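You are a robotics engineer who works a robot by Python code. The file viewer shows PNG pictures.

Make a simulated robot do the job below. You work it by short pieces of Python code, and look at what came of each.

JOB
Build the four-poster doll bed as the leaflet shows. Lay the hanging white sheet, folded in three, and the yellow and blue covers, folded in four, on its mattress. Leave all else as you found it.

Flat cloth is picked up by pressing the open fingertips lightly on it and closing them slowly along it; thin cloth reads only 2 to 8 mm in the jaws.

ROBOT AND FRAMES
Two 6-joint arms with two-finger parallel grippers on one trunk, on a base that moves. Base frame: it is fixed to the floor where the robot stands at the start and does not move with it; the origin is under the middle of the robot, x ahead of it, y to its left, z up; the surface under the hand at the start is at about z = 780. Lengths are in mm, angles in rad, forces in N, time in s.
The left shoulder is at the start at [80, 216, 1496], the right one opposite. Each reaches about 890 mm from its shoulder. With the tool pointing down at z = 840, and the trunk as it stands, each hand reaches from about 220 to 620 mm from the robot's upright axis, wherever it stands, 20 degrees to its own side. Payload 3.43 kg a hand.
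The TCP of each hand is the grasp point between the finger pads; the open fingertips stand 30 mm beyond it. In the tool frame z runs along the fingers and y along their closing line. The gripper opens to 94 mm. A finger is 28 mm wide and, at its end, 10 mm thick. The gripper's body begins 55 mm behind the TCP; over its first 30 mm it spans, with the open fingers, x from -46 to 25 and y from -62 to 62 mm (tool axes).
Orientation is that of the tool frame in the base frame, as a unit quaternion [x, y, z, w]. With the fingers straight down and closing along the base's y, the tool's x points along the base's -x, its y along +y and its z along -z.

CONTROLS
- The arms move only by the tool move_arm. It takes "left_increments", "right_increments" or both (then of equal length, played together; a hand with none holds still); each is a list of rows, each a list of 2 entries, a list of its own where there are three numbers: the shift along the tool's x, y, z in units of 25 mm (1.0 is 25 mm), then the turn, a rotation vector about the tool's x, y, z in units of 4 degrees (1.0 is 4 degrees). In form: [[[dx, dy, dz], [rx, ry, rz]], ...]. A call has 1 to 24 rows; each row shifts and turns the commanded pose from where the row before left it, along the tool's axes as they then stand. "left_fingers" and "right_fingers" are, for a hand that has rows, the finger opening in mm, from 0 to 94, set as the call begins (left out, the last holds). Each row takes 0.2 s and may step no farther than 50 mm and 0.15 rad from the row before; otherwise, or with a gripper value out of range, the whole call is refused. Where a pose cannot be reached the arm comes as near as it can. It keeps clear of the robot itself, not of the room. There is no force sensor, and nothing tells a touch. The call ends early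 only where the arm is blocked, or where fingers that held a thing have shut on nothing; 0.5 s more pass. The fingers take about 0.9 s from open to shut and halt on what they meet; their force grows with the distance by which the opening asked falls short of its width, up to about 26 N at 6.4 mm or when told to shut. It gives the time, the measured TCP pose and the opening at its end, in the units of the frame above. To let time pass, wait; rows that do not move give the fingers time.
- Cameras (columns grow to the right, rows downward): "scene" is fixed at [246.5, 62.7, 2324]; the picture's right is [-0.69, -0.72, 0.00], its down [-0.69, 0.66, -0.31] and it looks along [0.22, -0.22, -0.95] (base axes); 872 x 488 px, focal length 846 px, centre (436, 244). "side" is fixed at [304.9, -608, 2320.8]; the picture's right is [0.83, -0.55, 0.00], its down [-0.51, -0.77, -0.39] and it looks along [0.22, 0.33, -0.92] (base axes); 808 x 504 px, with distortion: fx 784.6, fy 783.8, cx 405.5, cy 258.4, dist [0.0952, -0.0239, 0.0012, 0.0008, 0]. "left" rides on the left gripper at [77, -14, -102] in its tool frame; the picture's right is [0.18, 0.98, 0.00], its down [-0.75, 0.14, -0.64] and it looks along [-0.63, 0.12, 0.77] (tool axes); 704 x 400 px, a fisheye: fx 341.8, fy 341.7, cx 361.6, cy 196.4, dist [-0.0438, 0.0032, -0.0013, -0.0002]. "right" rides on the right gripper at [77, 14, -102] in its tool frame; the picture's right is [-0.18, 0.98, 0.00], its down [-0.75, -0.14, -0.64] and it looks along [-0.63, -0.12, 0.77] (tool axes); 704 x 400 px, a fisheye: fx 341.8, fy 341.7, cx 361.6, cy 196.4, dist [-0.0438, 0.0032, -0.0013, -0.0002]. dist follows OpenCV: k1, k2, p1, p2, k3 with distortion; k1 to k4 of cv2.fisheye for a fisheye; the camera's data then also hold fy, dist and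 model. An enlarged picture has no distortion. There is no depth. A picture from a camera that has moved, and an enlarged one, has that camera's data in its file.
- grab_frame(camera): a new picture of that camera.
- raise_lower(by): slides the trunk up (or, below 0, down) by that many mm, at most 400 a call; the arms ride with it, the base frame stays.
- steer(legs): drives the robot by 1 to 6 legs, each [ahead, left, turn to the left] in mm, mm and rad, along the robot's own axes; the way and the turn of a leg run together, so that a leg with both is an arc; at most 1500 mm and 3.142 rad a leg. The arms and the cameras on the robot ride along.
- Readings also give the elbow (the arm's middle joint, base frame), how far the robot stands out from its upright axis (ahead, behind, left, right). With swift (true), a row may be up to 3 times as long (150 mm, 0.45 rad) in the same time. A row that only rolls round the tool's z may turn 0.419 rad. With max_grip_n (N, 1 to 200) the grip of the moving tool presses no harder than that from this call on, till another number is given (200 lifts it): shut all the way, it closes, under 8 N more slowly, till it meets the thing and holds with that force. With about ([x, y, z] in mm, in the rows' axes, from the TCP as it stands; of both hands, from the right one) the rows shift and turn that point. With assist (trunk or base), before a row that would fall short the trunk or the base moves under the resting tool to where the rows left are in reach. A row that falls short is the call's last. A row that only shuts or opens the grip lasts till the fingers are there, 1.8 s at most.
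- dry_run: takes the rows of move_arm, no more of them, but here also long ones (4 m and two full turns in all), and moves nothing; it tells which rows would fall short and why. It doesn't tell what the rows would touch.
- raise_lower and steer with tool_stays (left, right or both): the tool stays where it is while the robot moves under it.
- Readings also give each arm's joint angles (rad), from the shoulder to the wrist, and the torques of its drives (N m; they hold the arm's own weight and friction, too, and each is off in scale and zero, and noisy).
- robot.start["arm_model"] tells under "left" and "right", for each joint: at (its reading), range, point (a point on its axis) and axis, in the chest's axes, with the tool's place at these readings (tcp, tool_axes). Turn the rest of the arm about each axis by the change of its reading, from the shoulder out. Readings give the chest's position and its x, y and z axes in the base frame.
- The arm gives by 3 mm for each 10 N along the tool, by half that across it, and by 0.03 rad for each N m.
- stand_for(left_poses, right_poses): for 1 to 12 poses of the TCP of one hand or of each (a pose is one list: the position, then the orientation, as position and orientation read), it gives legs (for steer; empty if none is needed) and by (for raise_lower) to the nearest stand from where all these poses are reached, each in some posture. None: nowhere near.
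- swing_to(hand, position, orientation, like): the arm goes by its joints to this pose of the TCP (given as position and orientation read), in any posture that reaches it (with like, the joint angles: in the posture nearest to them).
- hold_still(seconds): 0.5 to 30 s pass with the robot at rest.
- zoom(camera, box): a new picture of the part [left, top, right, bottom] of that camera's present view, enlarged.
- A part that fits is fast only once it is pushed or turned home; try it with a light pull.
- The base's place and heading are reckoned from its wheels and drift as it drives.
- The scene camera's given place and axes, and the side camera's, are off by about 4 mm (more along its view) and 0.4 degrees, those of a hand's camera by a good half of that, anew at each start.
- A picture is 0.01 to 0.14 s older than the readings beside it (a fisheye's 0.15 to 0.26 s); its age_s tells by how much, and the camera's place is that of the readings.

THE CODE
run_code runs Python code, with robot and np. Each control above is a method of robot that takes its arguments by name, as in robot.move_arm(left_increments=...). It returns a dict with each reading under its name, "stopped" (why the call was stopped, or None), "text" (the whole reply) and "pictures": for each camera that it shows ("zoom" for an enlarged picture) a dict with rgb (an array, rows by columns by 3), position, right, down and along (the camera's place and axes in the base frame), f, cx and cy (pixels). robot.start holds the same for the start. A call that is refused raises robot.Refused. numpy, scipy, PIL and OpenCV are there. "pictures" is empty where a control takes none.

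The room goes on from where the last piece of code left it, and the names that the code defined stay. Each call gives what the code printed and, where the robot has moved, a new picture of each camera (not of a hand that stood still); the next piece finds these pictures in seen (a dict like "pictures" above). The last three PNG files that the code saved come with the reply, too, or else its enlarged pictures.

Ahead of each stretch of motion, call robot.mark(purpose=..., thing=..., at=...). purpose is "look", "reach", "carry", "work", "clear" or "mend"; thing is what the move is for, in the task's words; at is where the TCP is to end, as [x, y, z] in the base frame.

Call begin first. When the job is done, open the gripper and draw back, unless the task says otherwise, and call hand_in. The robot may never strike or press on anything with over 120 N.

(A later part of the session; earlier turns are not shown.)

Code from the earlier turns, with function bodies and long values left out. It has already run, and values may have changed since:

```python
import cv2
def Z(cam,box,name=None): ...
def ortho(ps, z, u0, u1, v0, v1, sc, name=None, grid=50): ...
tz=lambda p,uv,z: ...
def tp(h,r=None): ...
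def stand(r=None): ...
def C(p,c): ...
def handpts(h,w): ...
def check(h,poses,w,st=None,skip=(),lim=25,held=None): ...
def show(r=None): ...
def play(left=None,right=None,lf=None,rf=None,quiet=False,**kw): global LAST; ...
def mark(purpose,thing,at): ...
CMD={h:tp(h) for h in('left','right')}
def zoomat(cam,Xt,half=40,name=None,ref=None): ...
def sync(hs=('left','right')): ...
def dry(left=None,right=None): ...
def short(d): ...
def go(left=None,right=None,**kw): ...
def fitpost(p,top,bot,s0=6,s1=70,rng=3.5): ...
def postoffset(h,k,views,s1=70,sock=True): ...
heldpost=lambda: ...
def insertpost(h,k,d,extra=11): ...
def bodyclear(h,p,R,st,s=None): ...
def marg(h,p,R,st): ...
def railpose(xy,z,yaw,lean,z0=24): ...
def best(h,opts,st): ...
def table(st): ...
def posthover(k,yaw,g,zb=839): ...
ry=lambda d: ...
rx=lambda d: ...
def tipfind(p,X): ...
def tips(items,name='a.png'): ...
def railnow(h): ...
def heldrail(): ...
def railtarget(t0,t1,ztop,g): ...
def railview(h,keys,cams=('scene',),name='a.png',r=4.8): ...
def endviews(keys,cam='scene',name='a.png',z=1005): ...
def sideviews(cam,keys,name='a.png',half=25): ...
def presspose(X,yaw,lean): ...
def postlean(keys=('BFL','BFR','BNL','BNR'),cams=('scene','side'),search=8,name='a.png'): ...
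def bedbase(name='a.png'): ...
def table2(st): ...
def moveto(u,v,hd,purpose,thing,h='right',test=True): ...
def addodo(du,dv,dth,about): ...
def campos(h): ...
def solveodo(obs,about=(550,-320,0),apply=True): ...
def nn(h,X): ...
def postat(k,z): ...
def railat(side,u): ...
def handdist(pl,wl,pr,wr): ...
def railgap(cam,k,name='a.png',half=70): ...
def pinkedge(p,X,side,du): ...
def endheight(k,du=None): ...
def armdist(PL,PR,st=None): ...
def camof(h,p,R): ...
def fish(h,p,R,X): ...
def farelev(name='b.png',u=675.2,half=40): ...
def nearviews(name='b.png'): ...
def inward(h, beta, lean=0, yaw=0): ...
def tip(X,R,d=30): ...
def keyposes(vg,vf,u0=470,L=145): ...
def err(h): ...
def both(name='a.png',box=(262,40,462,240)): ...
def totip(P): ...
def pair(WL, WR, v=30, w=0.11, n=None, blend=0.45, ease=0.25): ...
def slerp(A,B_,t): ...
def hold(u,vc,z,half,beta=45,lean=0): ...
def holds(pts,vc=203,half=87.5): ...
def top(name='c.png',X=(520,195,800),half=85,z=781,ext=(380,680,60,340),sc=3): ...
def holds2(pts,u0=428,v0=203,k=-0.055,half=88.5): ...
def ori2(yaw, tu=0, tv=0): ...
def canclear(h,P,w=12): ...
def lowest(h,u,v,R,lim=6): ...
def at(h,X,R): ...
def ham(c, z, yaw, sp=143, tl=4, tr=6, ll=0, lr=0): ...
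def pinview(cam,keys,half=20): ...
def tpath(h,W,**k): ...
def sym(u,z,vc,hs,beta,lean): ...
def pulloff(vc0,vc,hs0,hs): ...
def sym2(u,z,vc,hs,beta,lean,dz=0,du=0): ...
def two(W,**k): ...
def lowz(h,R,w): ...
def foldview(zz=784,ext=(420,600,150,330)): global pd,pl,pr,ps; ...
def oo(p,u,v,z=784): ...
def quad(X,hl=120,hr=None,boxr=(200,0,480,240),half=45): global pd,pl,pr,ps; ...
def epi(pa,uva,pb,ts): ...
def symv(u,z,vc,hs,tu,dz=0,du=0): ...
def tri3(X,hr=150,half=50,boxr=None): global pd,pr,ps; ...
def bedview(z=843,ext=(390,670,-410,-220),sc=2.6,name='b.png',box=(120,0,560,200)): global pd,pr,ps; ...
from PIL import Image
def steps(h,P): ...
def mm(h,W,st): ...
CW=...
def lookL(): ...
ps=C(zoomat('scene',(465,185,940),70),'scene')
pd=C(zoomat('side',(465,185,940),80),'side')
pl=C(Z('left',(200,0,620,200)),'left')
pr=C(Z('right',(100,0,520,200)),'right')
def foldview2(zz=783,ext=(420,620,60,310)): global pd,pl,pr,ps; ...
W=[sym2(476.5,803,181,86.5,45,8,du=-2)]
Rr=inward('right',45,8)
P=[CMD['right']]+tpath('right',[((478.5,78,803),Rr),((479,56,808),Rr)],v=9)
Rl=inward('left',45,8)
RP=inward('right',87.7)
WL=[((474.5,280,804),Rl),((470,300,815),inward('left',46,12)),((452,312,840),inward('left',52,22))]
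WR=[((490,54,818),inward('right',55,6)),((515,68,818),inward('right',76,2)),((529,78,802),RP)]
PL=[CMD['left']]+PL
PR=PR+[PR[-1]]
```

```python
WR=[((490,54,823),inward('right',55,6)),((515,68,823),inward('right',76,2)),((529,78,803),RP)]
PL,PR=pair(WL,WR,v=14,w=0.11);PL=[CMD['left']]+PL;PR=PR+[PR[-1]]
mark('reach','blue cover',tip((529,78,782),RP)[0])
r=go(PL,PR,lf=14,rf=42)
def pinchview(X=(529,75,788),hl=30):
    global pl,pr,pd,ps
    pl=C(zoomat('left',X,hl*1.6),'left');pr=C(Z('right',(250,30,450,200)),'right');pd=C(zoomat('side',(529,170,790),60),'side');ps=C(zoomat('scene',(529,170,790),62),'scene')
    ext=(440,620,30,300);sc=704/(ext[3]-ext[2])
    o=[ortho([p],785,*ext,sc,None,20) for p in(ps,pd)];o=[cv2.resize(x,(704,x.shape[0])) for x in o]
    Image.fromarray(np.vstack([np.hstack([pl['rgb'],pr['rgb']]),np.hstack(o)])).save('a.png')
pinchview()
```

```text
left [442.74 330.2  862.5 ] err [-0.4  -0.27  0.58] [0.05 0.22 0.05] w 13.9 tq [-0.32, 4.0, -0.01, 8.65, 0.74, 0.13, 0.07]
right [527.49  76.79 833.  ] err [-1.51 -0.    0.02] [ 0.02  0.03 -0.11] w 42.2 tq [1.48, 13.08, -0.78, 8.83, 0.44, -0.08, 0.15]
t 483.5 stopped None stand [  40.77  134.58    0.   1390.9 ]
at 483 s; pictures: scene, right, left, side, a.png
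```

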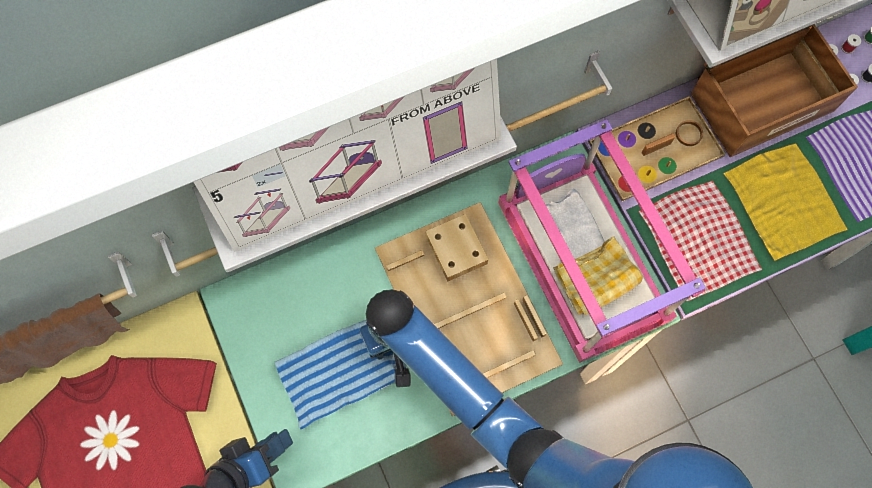

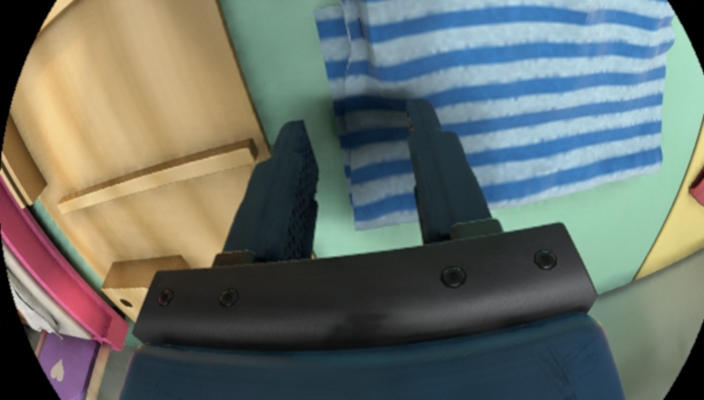

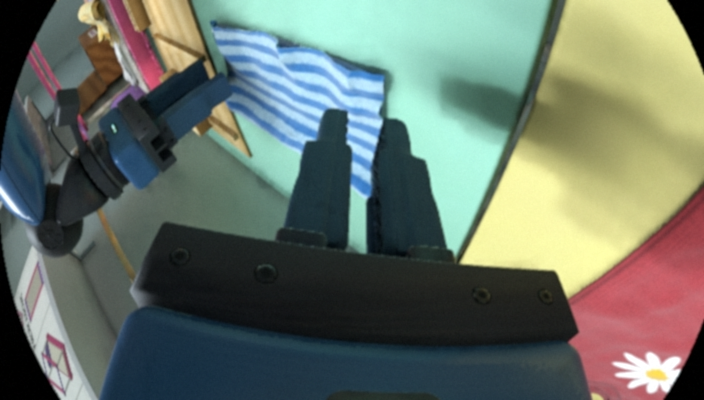

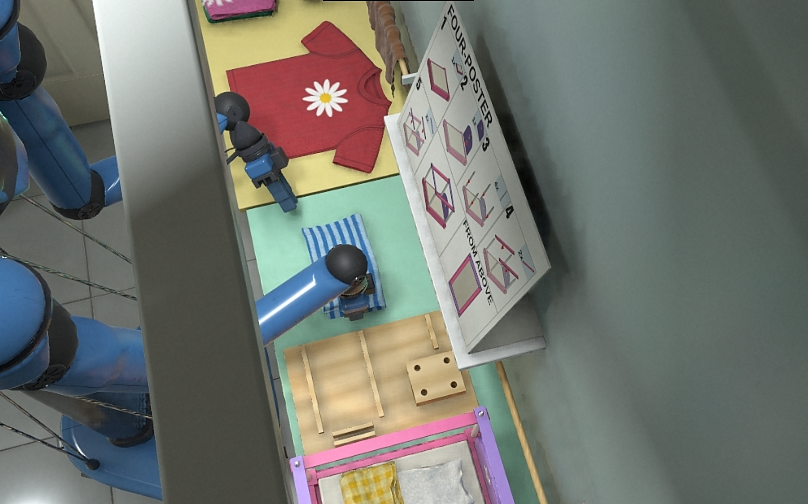

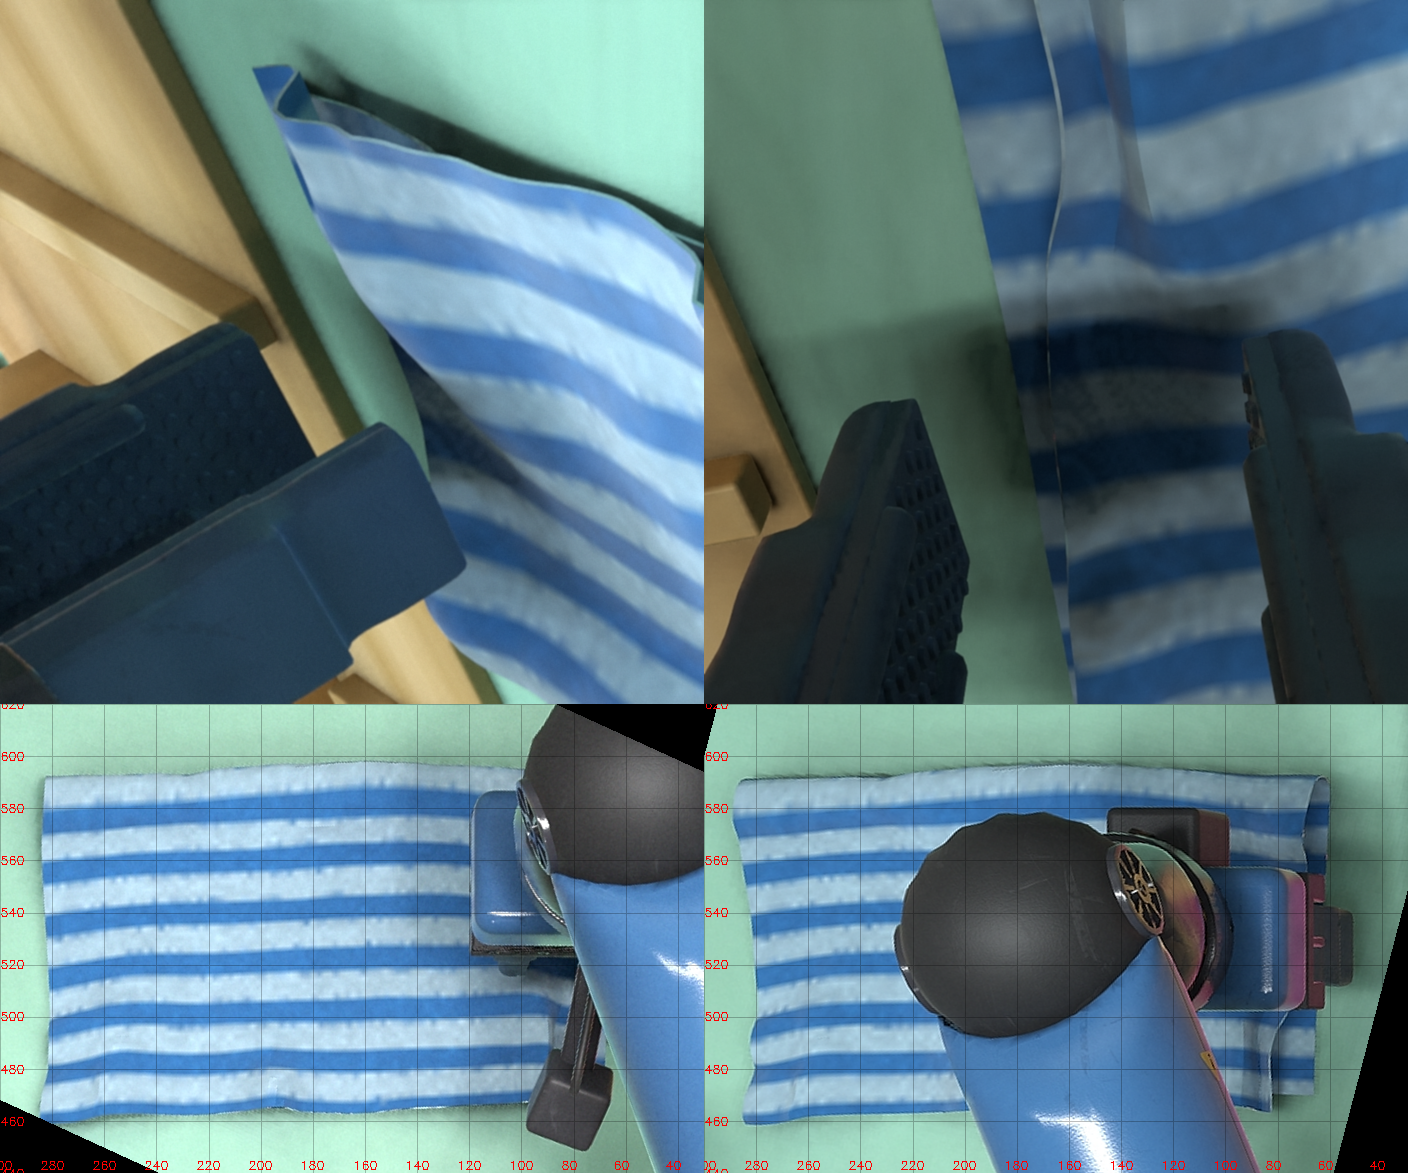

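```python
print(tz(pr,(306,340),782),tz(pr,(336,500),782),tz(pr,(344,330),785),tz(pr,(356,500),785))
P=tpath('right',[((530,78,786),RP),((530,78,780.3),RP)],v=8)
print([round(totip(p)[0][2],1) for p in P])
r=go(None,P)
pinchview()
```

```text
[[517.82  67.6  782.  ]] [[545.92  65.74 782.  ]] [[516.21  73.77 785.  ]] [[544.8   69.36 785.  ]]
[np.float64(798.7), np.float64(791.6), np.float64(784.5), np.float64(780.3)]
left [442.84 330.23 862.4 ] err [-0.31 -0.24  0.48] [0.03 0.33 0.01] w 13.9 tq [-0.85, 4.35, -0.4, 8.08, 0.72, 0.27, 0.0]
right [528.88  76.41 811.5 ] err [-1.12 -0.38  1.22] [ 0.02  0.03 -0.11] w 42.2 tq [0.45, 12.65, -0.83, 7.49, 0.21, -0.09, 0.25]
t 484.5 stopped None stand [  40.55  134.61    0.   1391.  ]
at 484 s; pictures: scene, right, side, a.png
```

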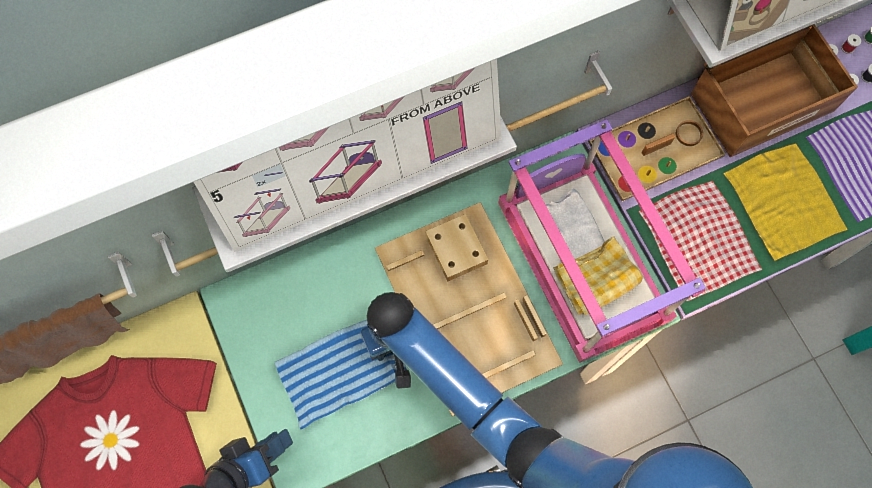

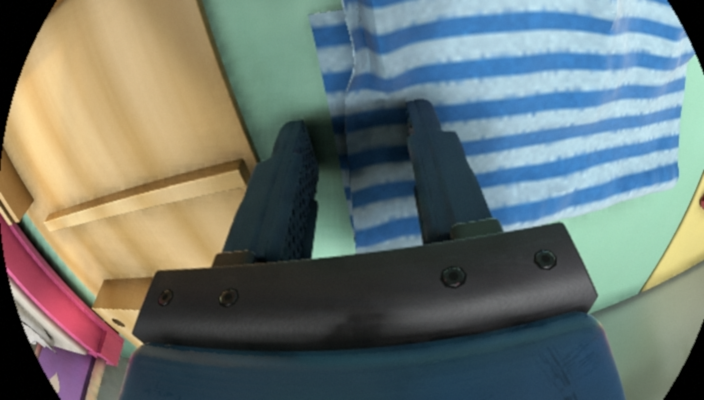

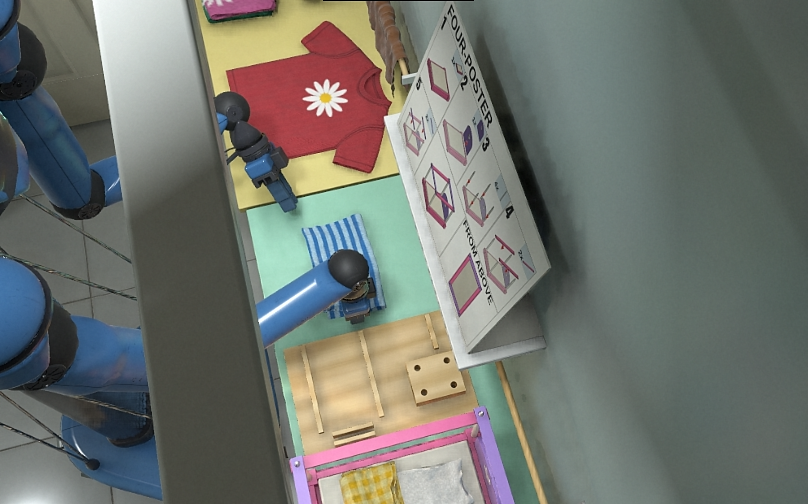

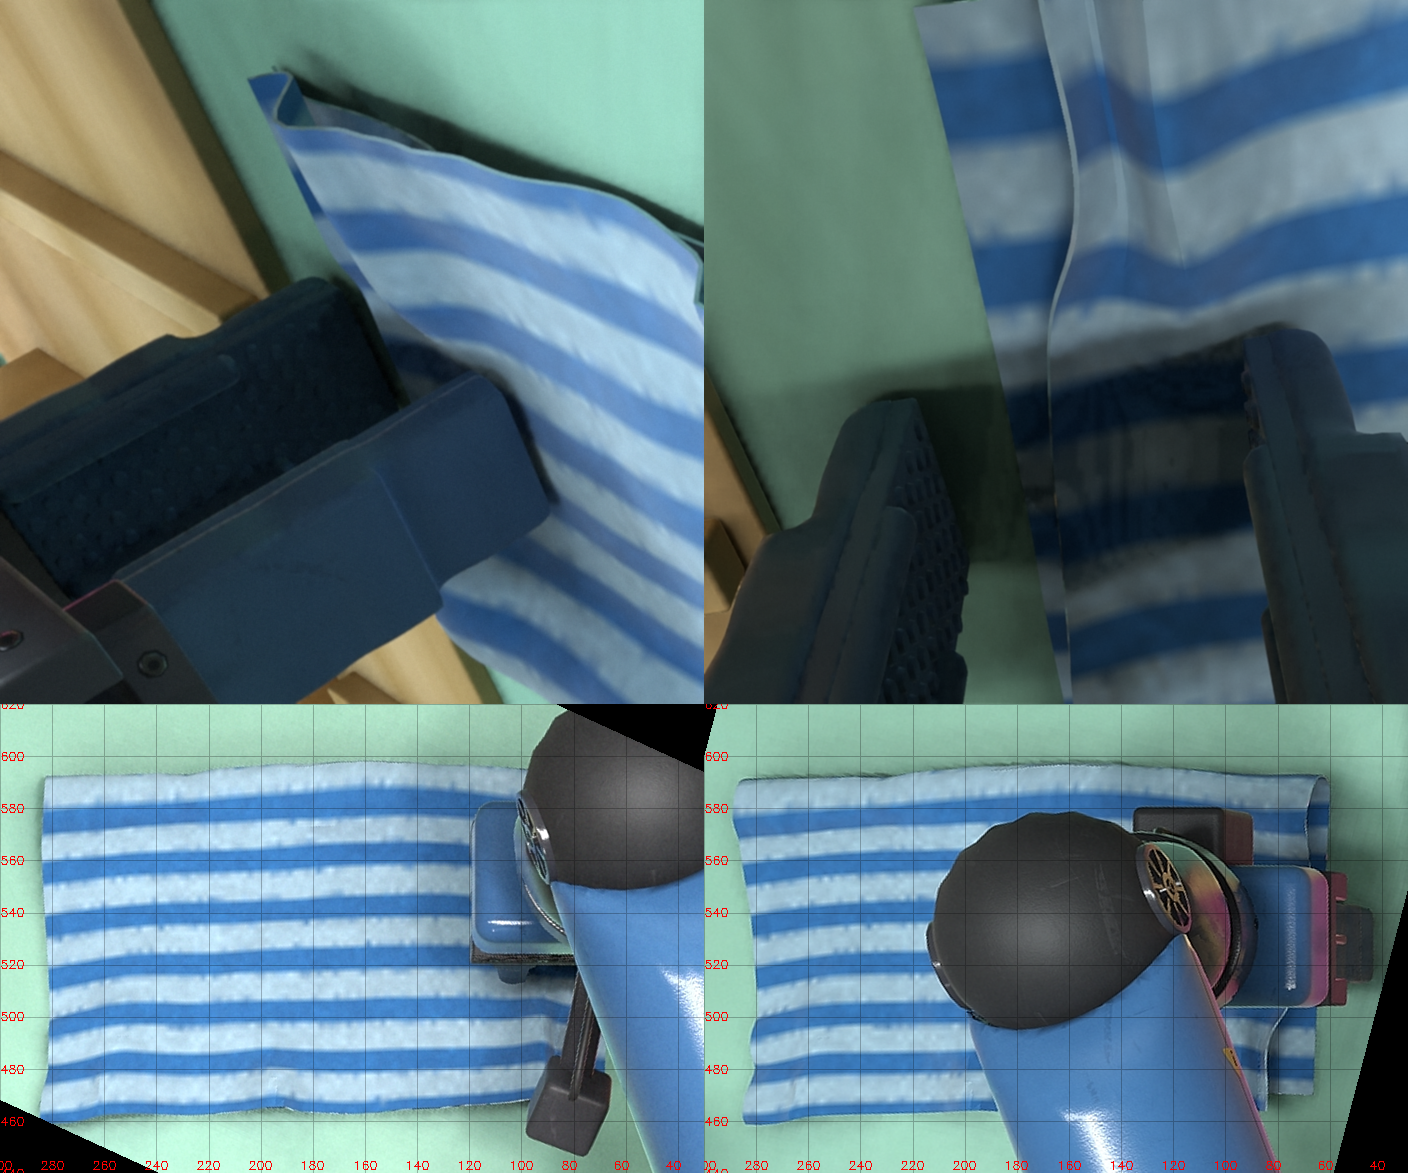

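```python
mark('reach','blue cover',tip((530,97,780.3),inward('right',85.3))[0])
P=[tip((530,89,780.2),inward('right',86.7))]
r=play(None,P,rf=20)
pinchview((529,88,790))
```

```text
left [442.65 330.48 862.3 ] err [-0.5   0.01  0.38] [0.03 0.33 0.01] w 13.9 tq [-0.79, 4.07, -0.24, 8.08, 0.76, 0.18, 0.06]
right [528.13  87.13 811.3 ] err [-1.87 -0.14  1.15] [-0.29  0.03 -0.11] w 20.5 tq [0.23, 12.35, -0.69, 7.78, 1.09, 0.34, 0.12]
t 485.2 stopped None stand [  40.33  134.96    0.   1390.9 ]
at 485 s; pictures: scene, right, side, a.png
```

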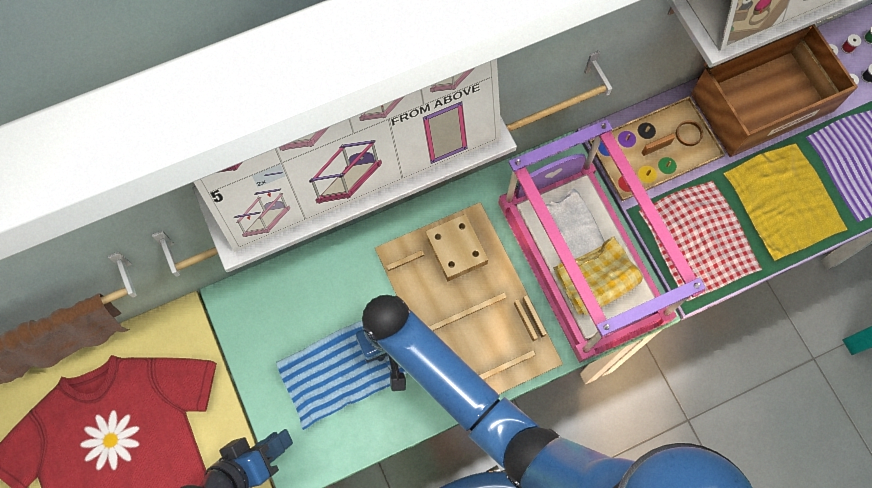

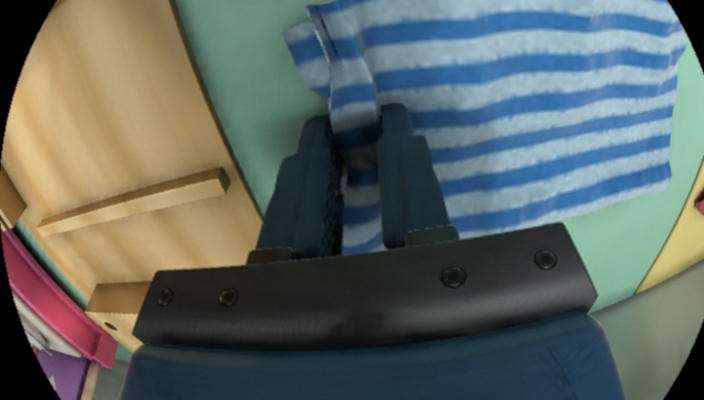

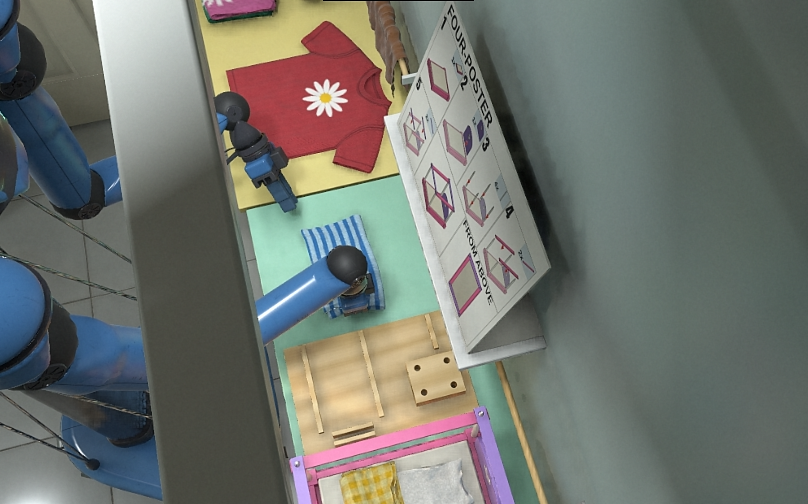

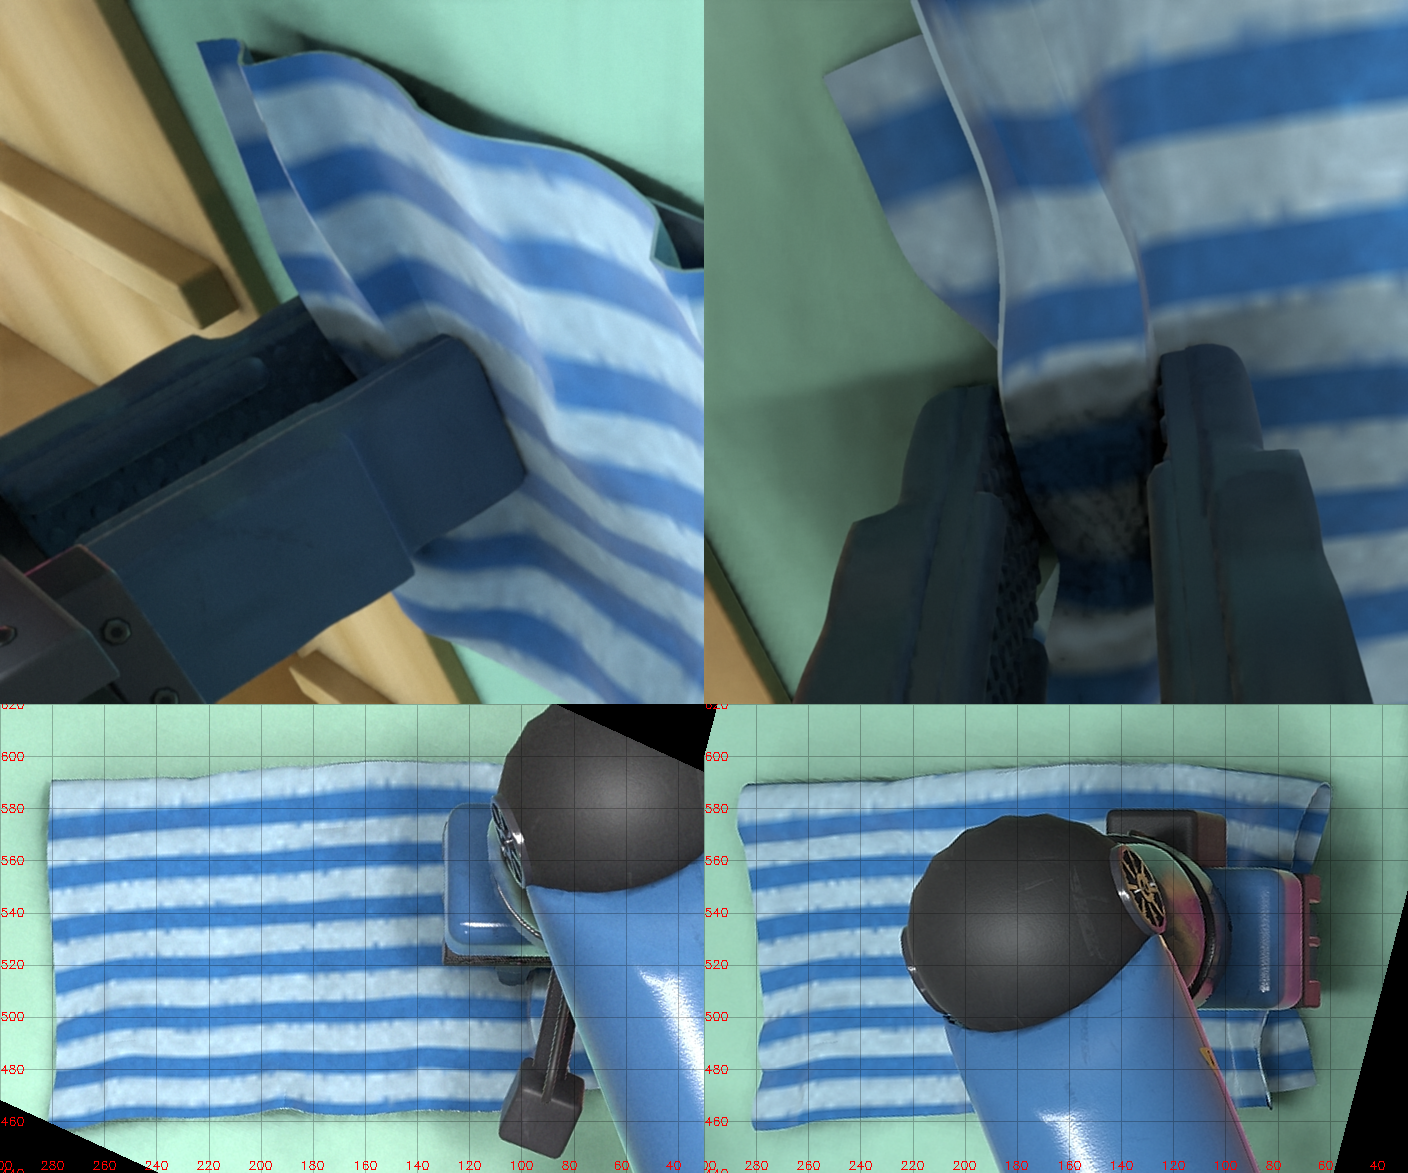

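```python
P=[tip((530,97,780.2),inward('right',85.3))]
r=play(None,P,rf=0)
pinchview((529,95,790))
```

```text
left [442.65 330.17 862.5 ] err [-0.5  -0.3   0.58] [0.05 0.22 0.05] w 13.9 tq [-0.86, 3.97, -0.08, 8.4, 0.72, 0.21, 0.03]
right [528.12  94.41 811.4 ] err [-1.88 -0.14  1.3 ] [-0.05 -0.05 -0.13] w 8.6 tq [-0.64, 13.12, -0.76, 7.07, 0.67, 0.24, 0.24]
t 486.5 stopped None stand [  40.17  134.49    0.   1390.9 ]
at 487 s; pictures: scene, right, side, a.png
```

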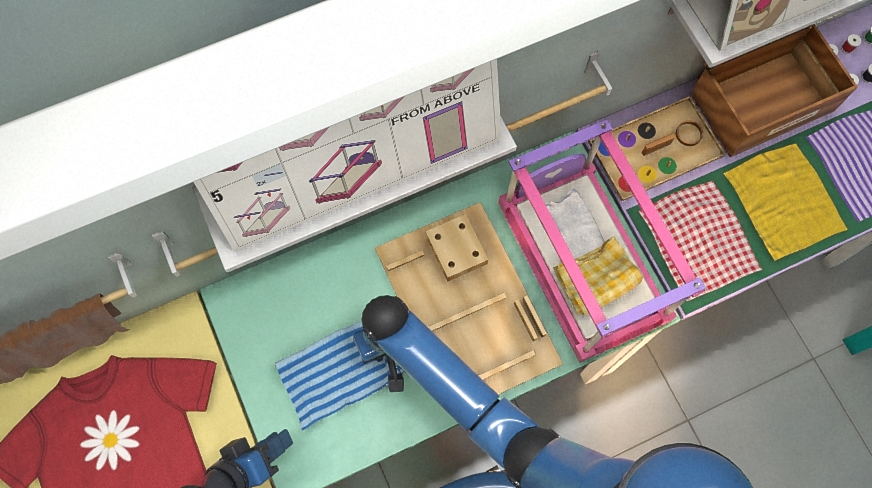

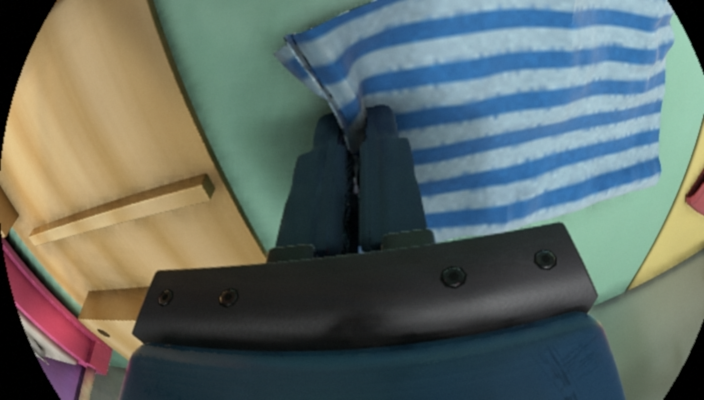

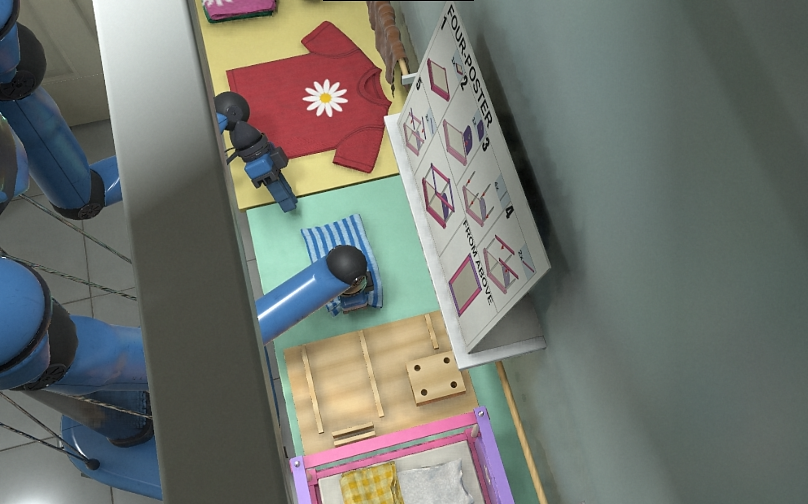

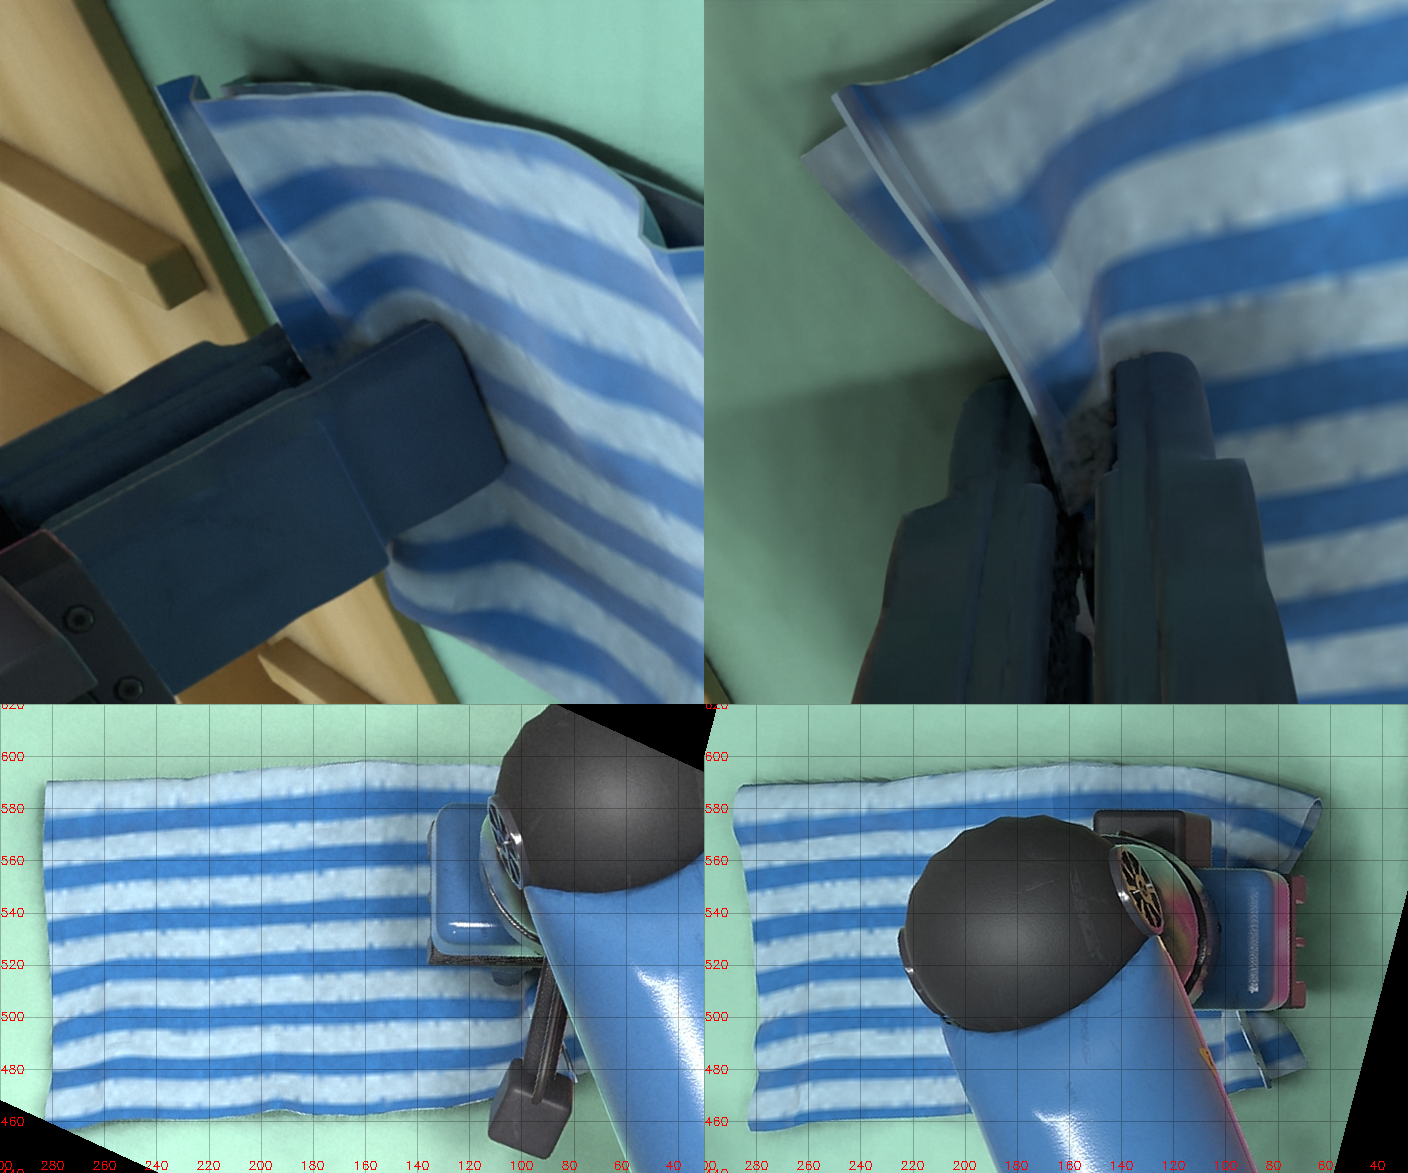

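```python
s=stand()
for hz in(1420,1430,1440):
    st=(s[0],s[1],0,hz);print(hz,mm('right',[((545,105,1080),ori2(-35,30,10)),((575,-80,1200),ori2(-72,50,2))]+CW[2:],st))
mark('carry','blue cover',tp('right')[0]+[0,0,42])
LAST=robot.raise_lower(by=42);sync();show()
pinchview((529,97,815),36)
```

```text
1420 [0.15, 0.05, 0.15, 0.17, 0.12, 0.1, 0.24, 0.2]
1430 [0.18, 0.06, 0.18, 0.2, 0.15, 0.13, 0.19, 0.14]
1440 [0.21, 0.07, 0.2, 0.22, 0.17, 0.16, 0.12, 0.07]
left [443.53 330.36 904.  ] err [0. 0. 0.] [0. 0. 0.] w 13.9 tq [-0.98, 3.48, 0.0, 8.53, 0.72, 0.14, 0.09]
right [528.75  94.72 851.6 ] err [0. 0. 0.] [0. 0. 0.] w 8.6 tq [0.79, 13.87, -0.79, 8.83, 0.4, -0.23, 0.21]
t 487.7 stopped None stand [  41.34  134.77    0.   1432.6 ]
at 488 s; pictures: scene, right, left, side, a.png
```

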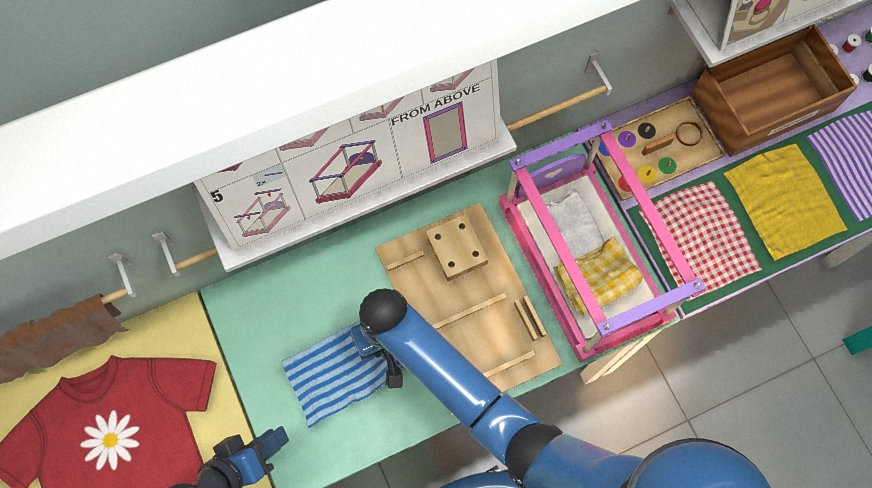

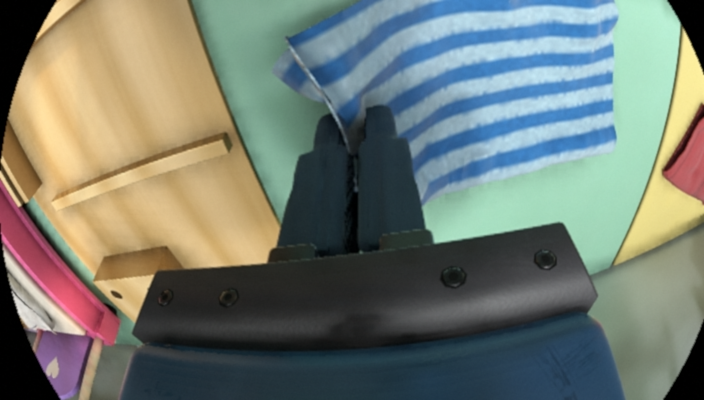

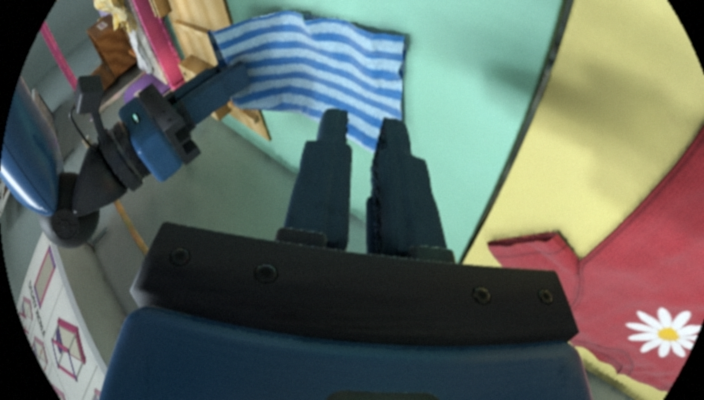

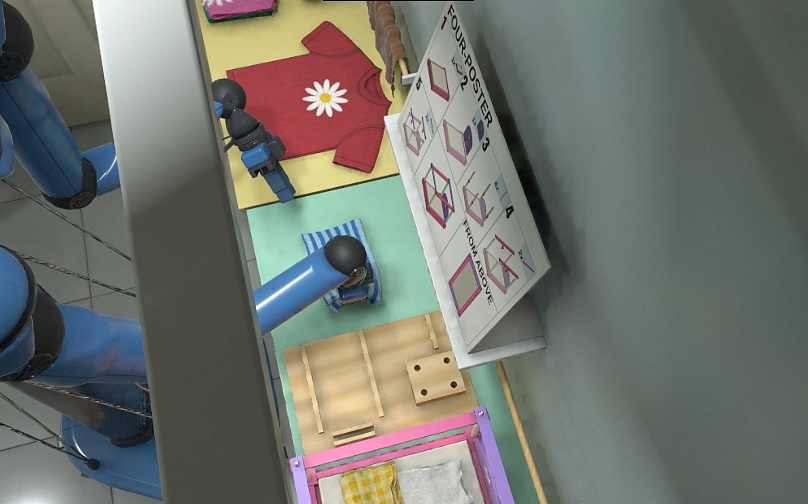

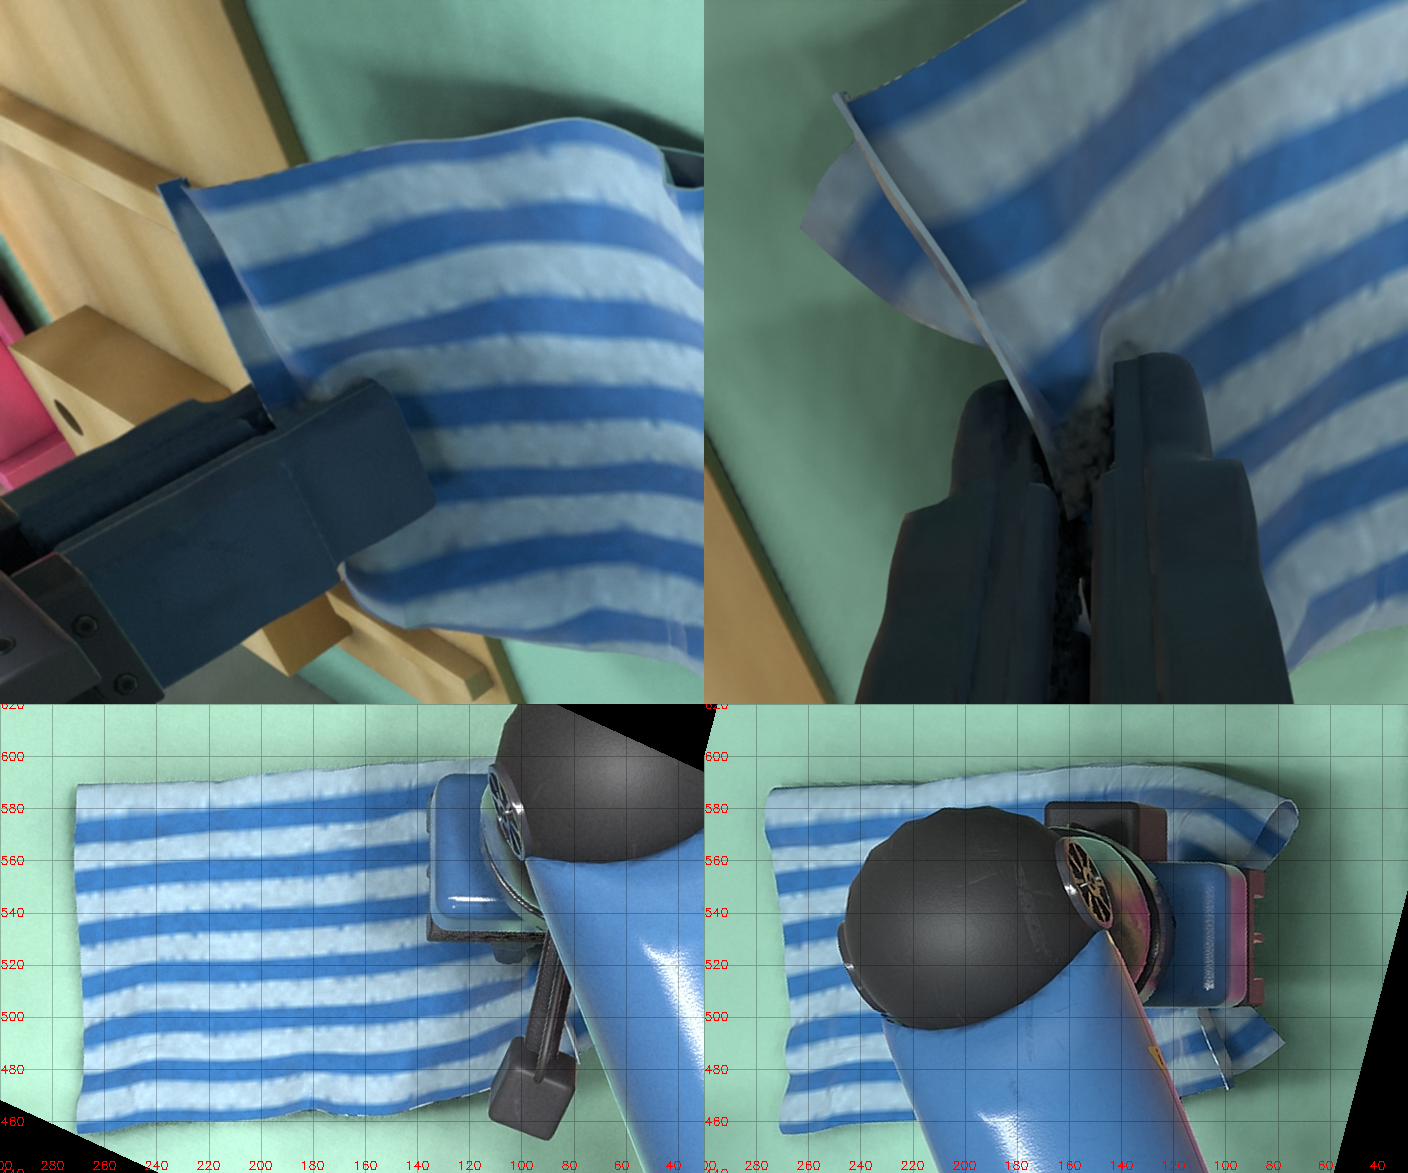

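```python
P=tpath('right',[((531,120,890),ori2(0,4,5)),((535,135,980),ori2(-8,14,8)),((545,105,1080),ori2(-35,30,10))],v=22)
print(len(P),[float(round(marg('right',*p,stand()),2)) for p in P]);check('right',P,9,skip=('cloths',))
mark('carry','blue cover',P[-1][0])
r=go(None,P)
X=(545,105,985)
pl=C(zoomat('left',(545,105,960),110),'left');pr=C(Z('right',(180,0,520,220)),'right');pd=C(zoomat('side',X,60),'side');ps=C(zoomat('scene',X,60),'scene')
W=Image.new('RGB',(1700,1220))
W.paste(Image.fromarray(pl['rgb']),(0,0));W.paste(Image.fromarray(pr['rgb']),(800,0));W.paste(Image.fromarray(pd['rgb']),(0,710));W.paste(Image.fromarray(ps['rgb']),(820,710));W.save('a.png')
```

```text
16 [0.31, 0.3, 0.29, 0.28, 0.27, 0.26, 0.26, 0.24, 0.22, 0.21, 0.2, 0.2, 0.2, 0.19, 0.19, 0.19]
right rows 16 joint margin 0.19 {}
left [443.06 330.2  904.4 ] err [-0.47 -0.16  0.4 ] [-0.11 -0.01 -0.01] w 13.9 tq [-0.74, 4.08, -0.18, 8.17, 0.72, 0.24, 0.05]
right [ 530.01  100.1  1106.  ] err [ 0.01 -0.39  0.41] [-0.11  0.29 -0.  ] w 2.7 tq [0.35, 11.73, -0.82, 7.3, 0.09, 0.56, 0.22]
t 491.1 stopped None stand [  40.77  134.58    0.   1432.6 ]
at 492 s; pictures: scene, right, side, a.png
```

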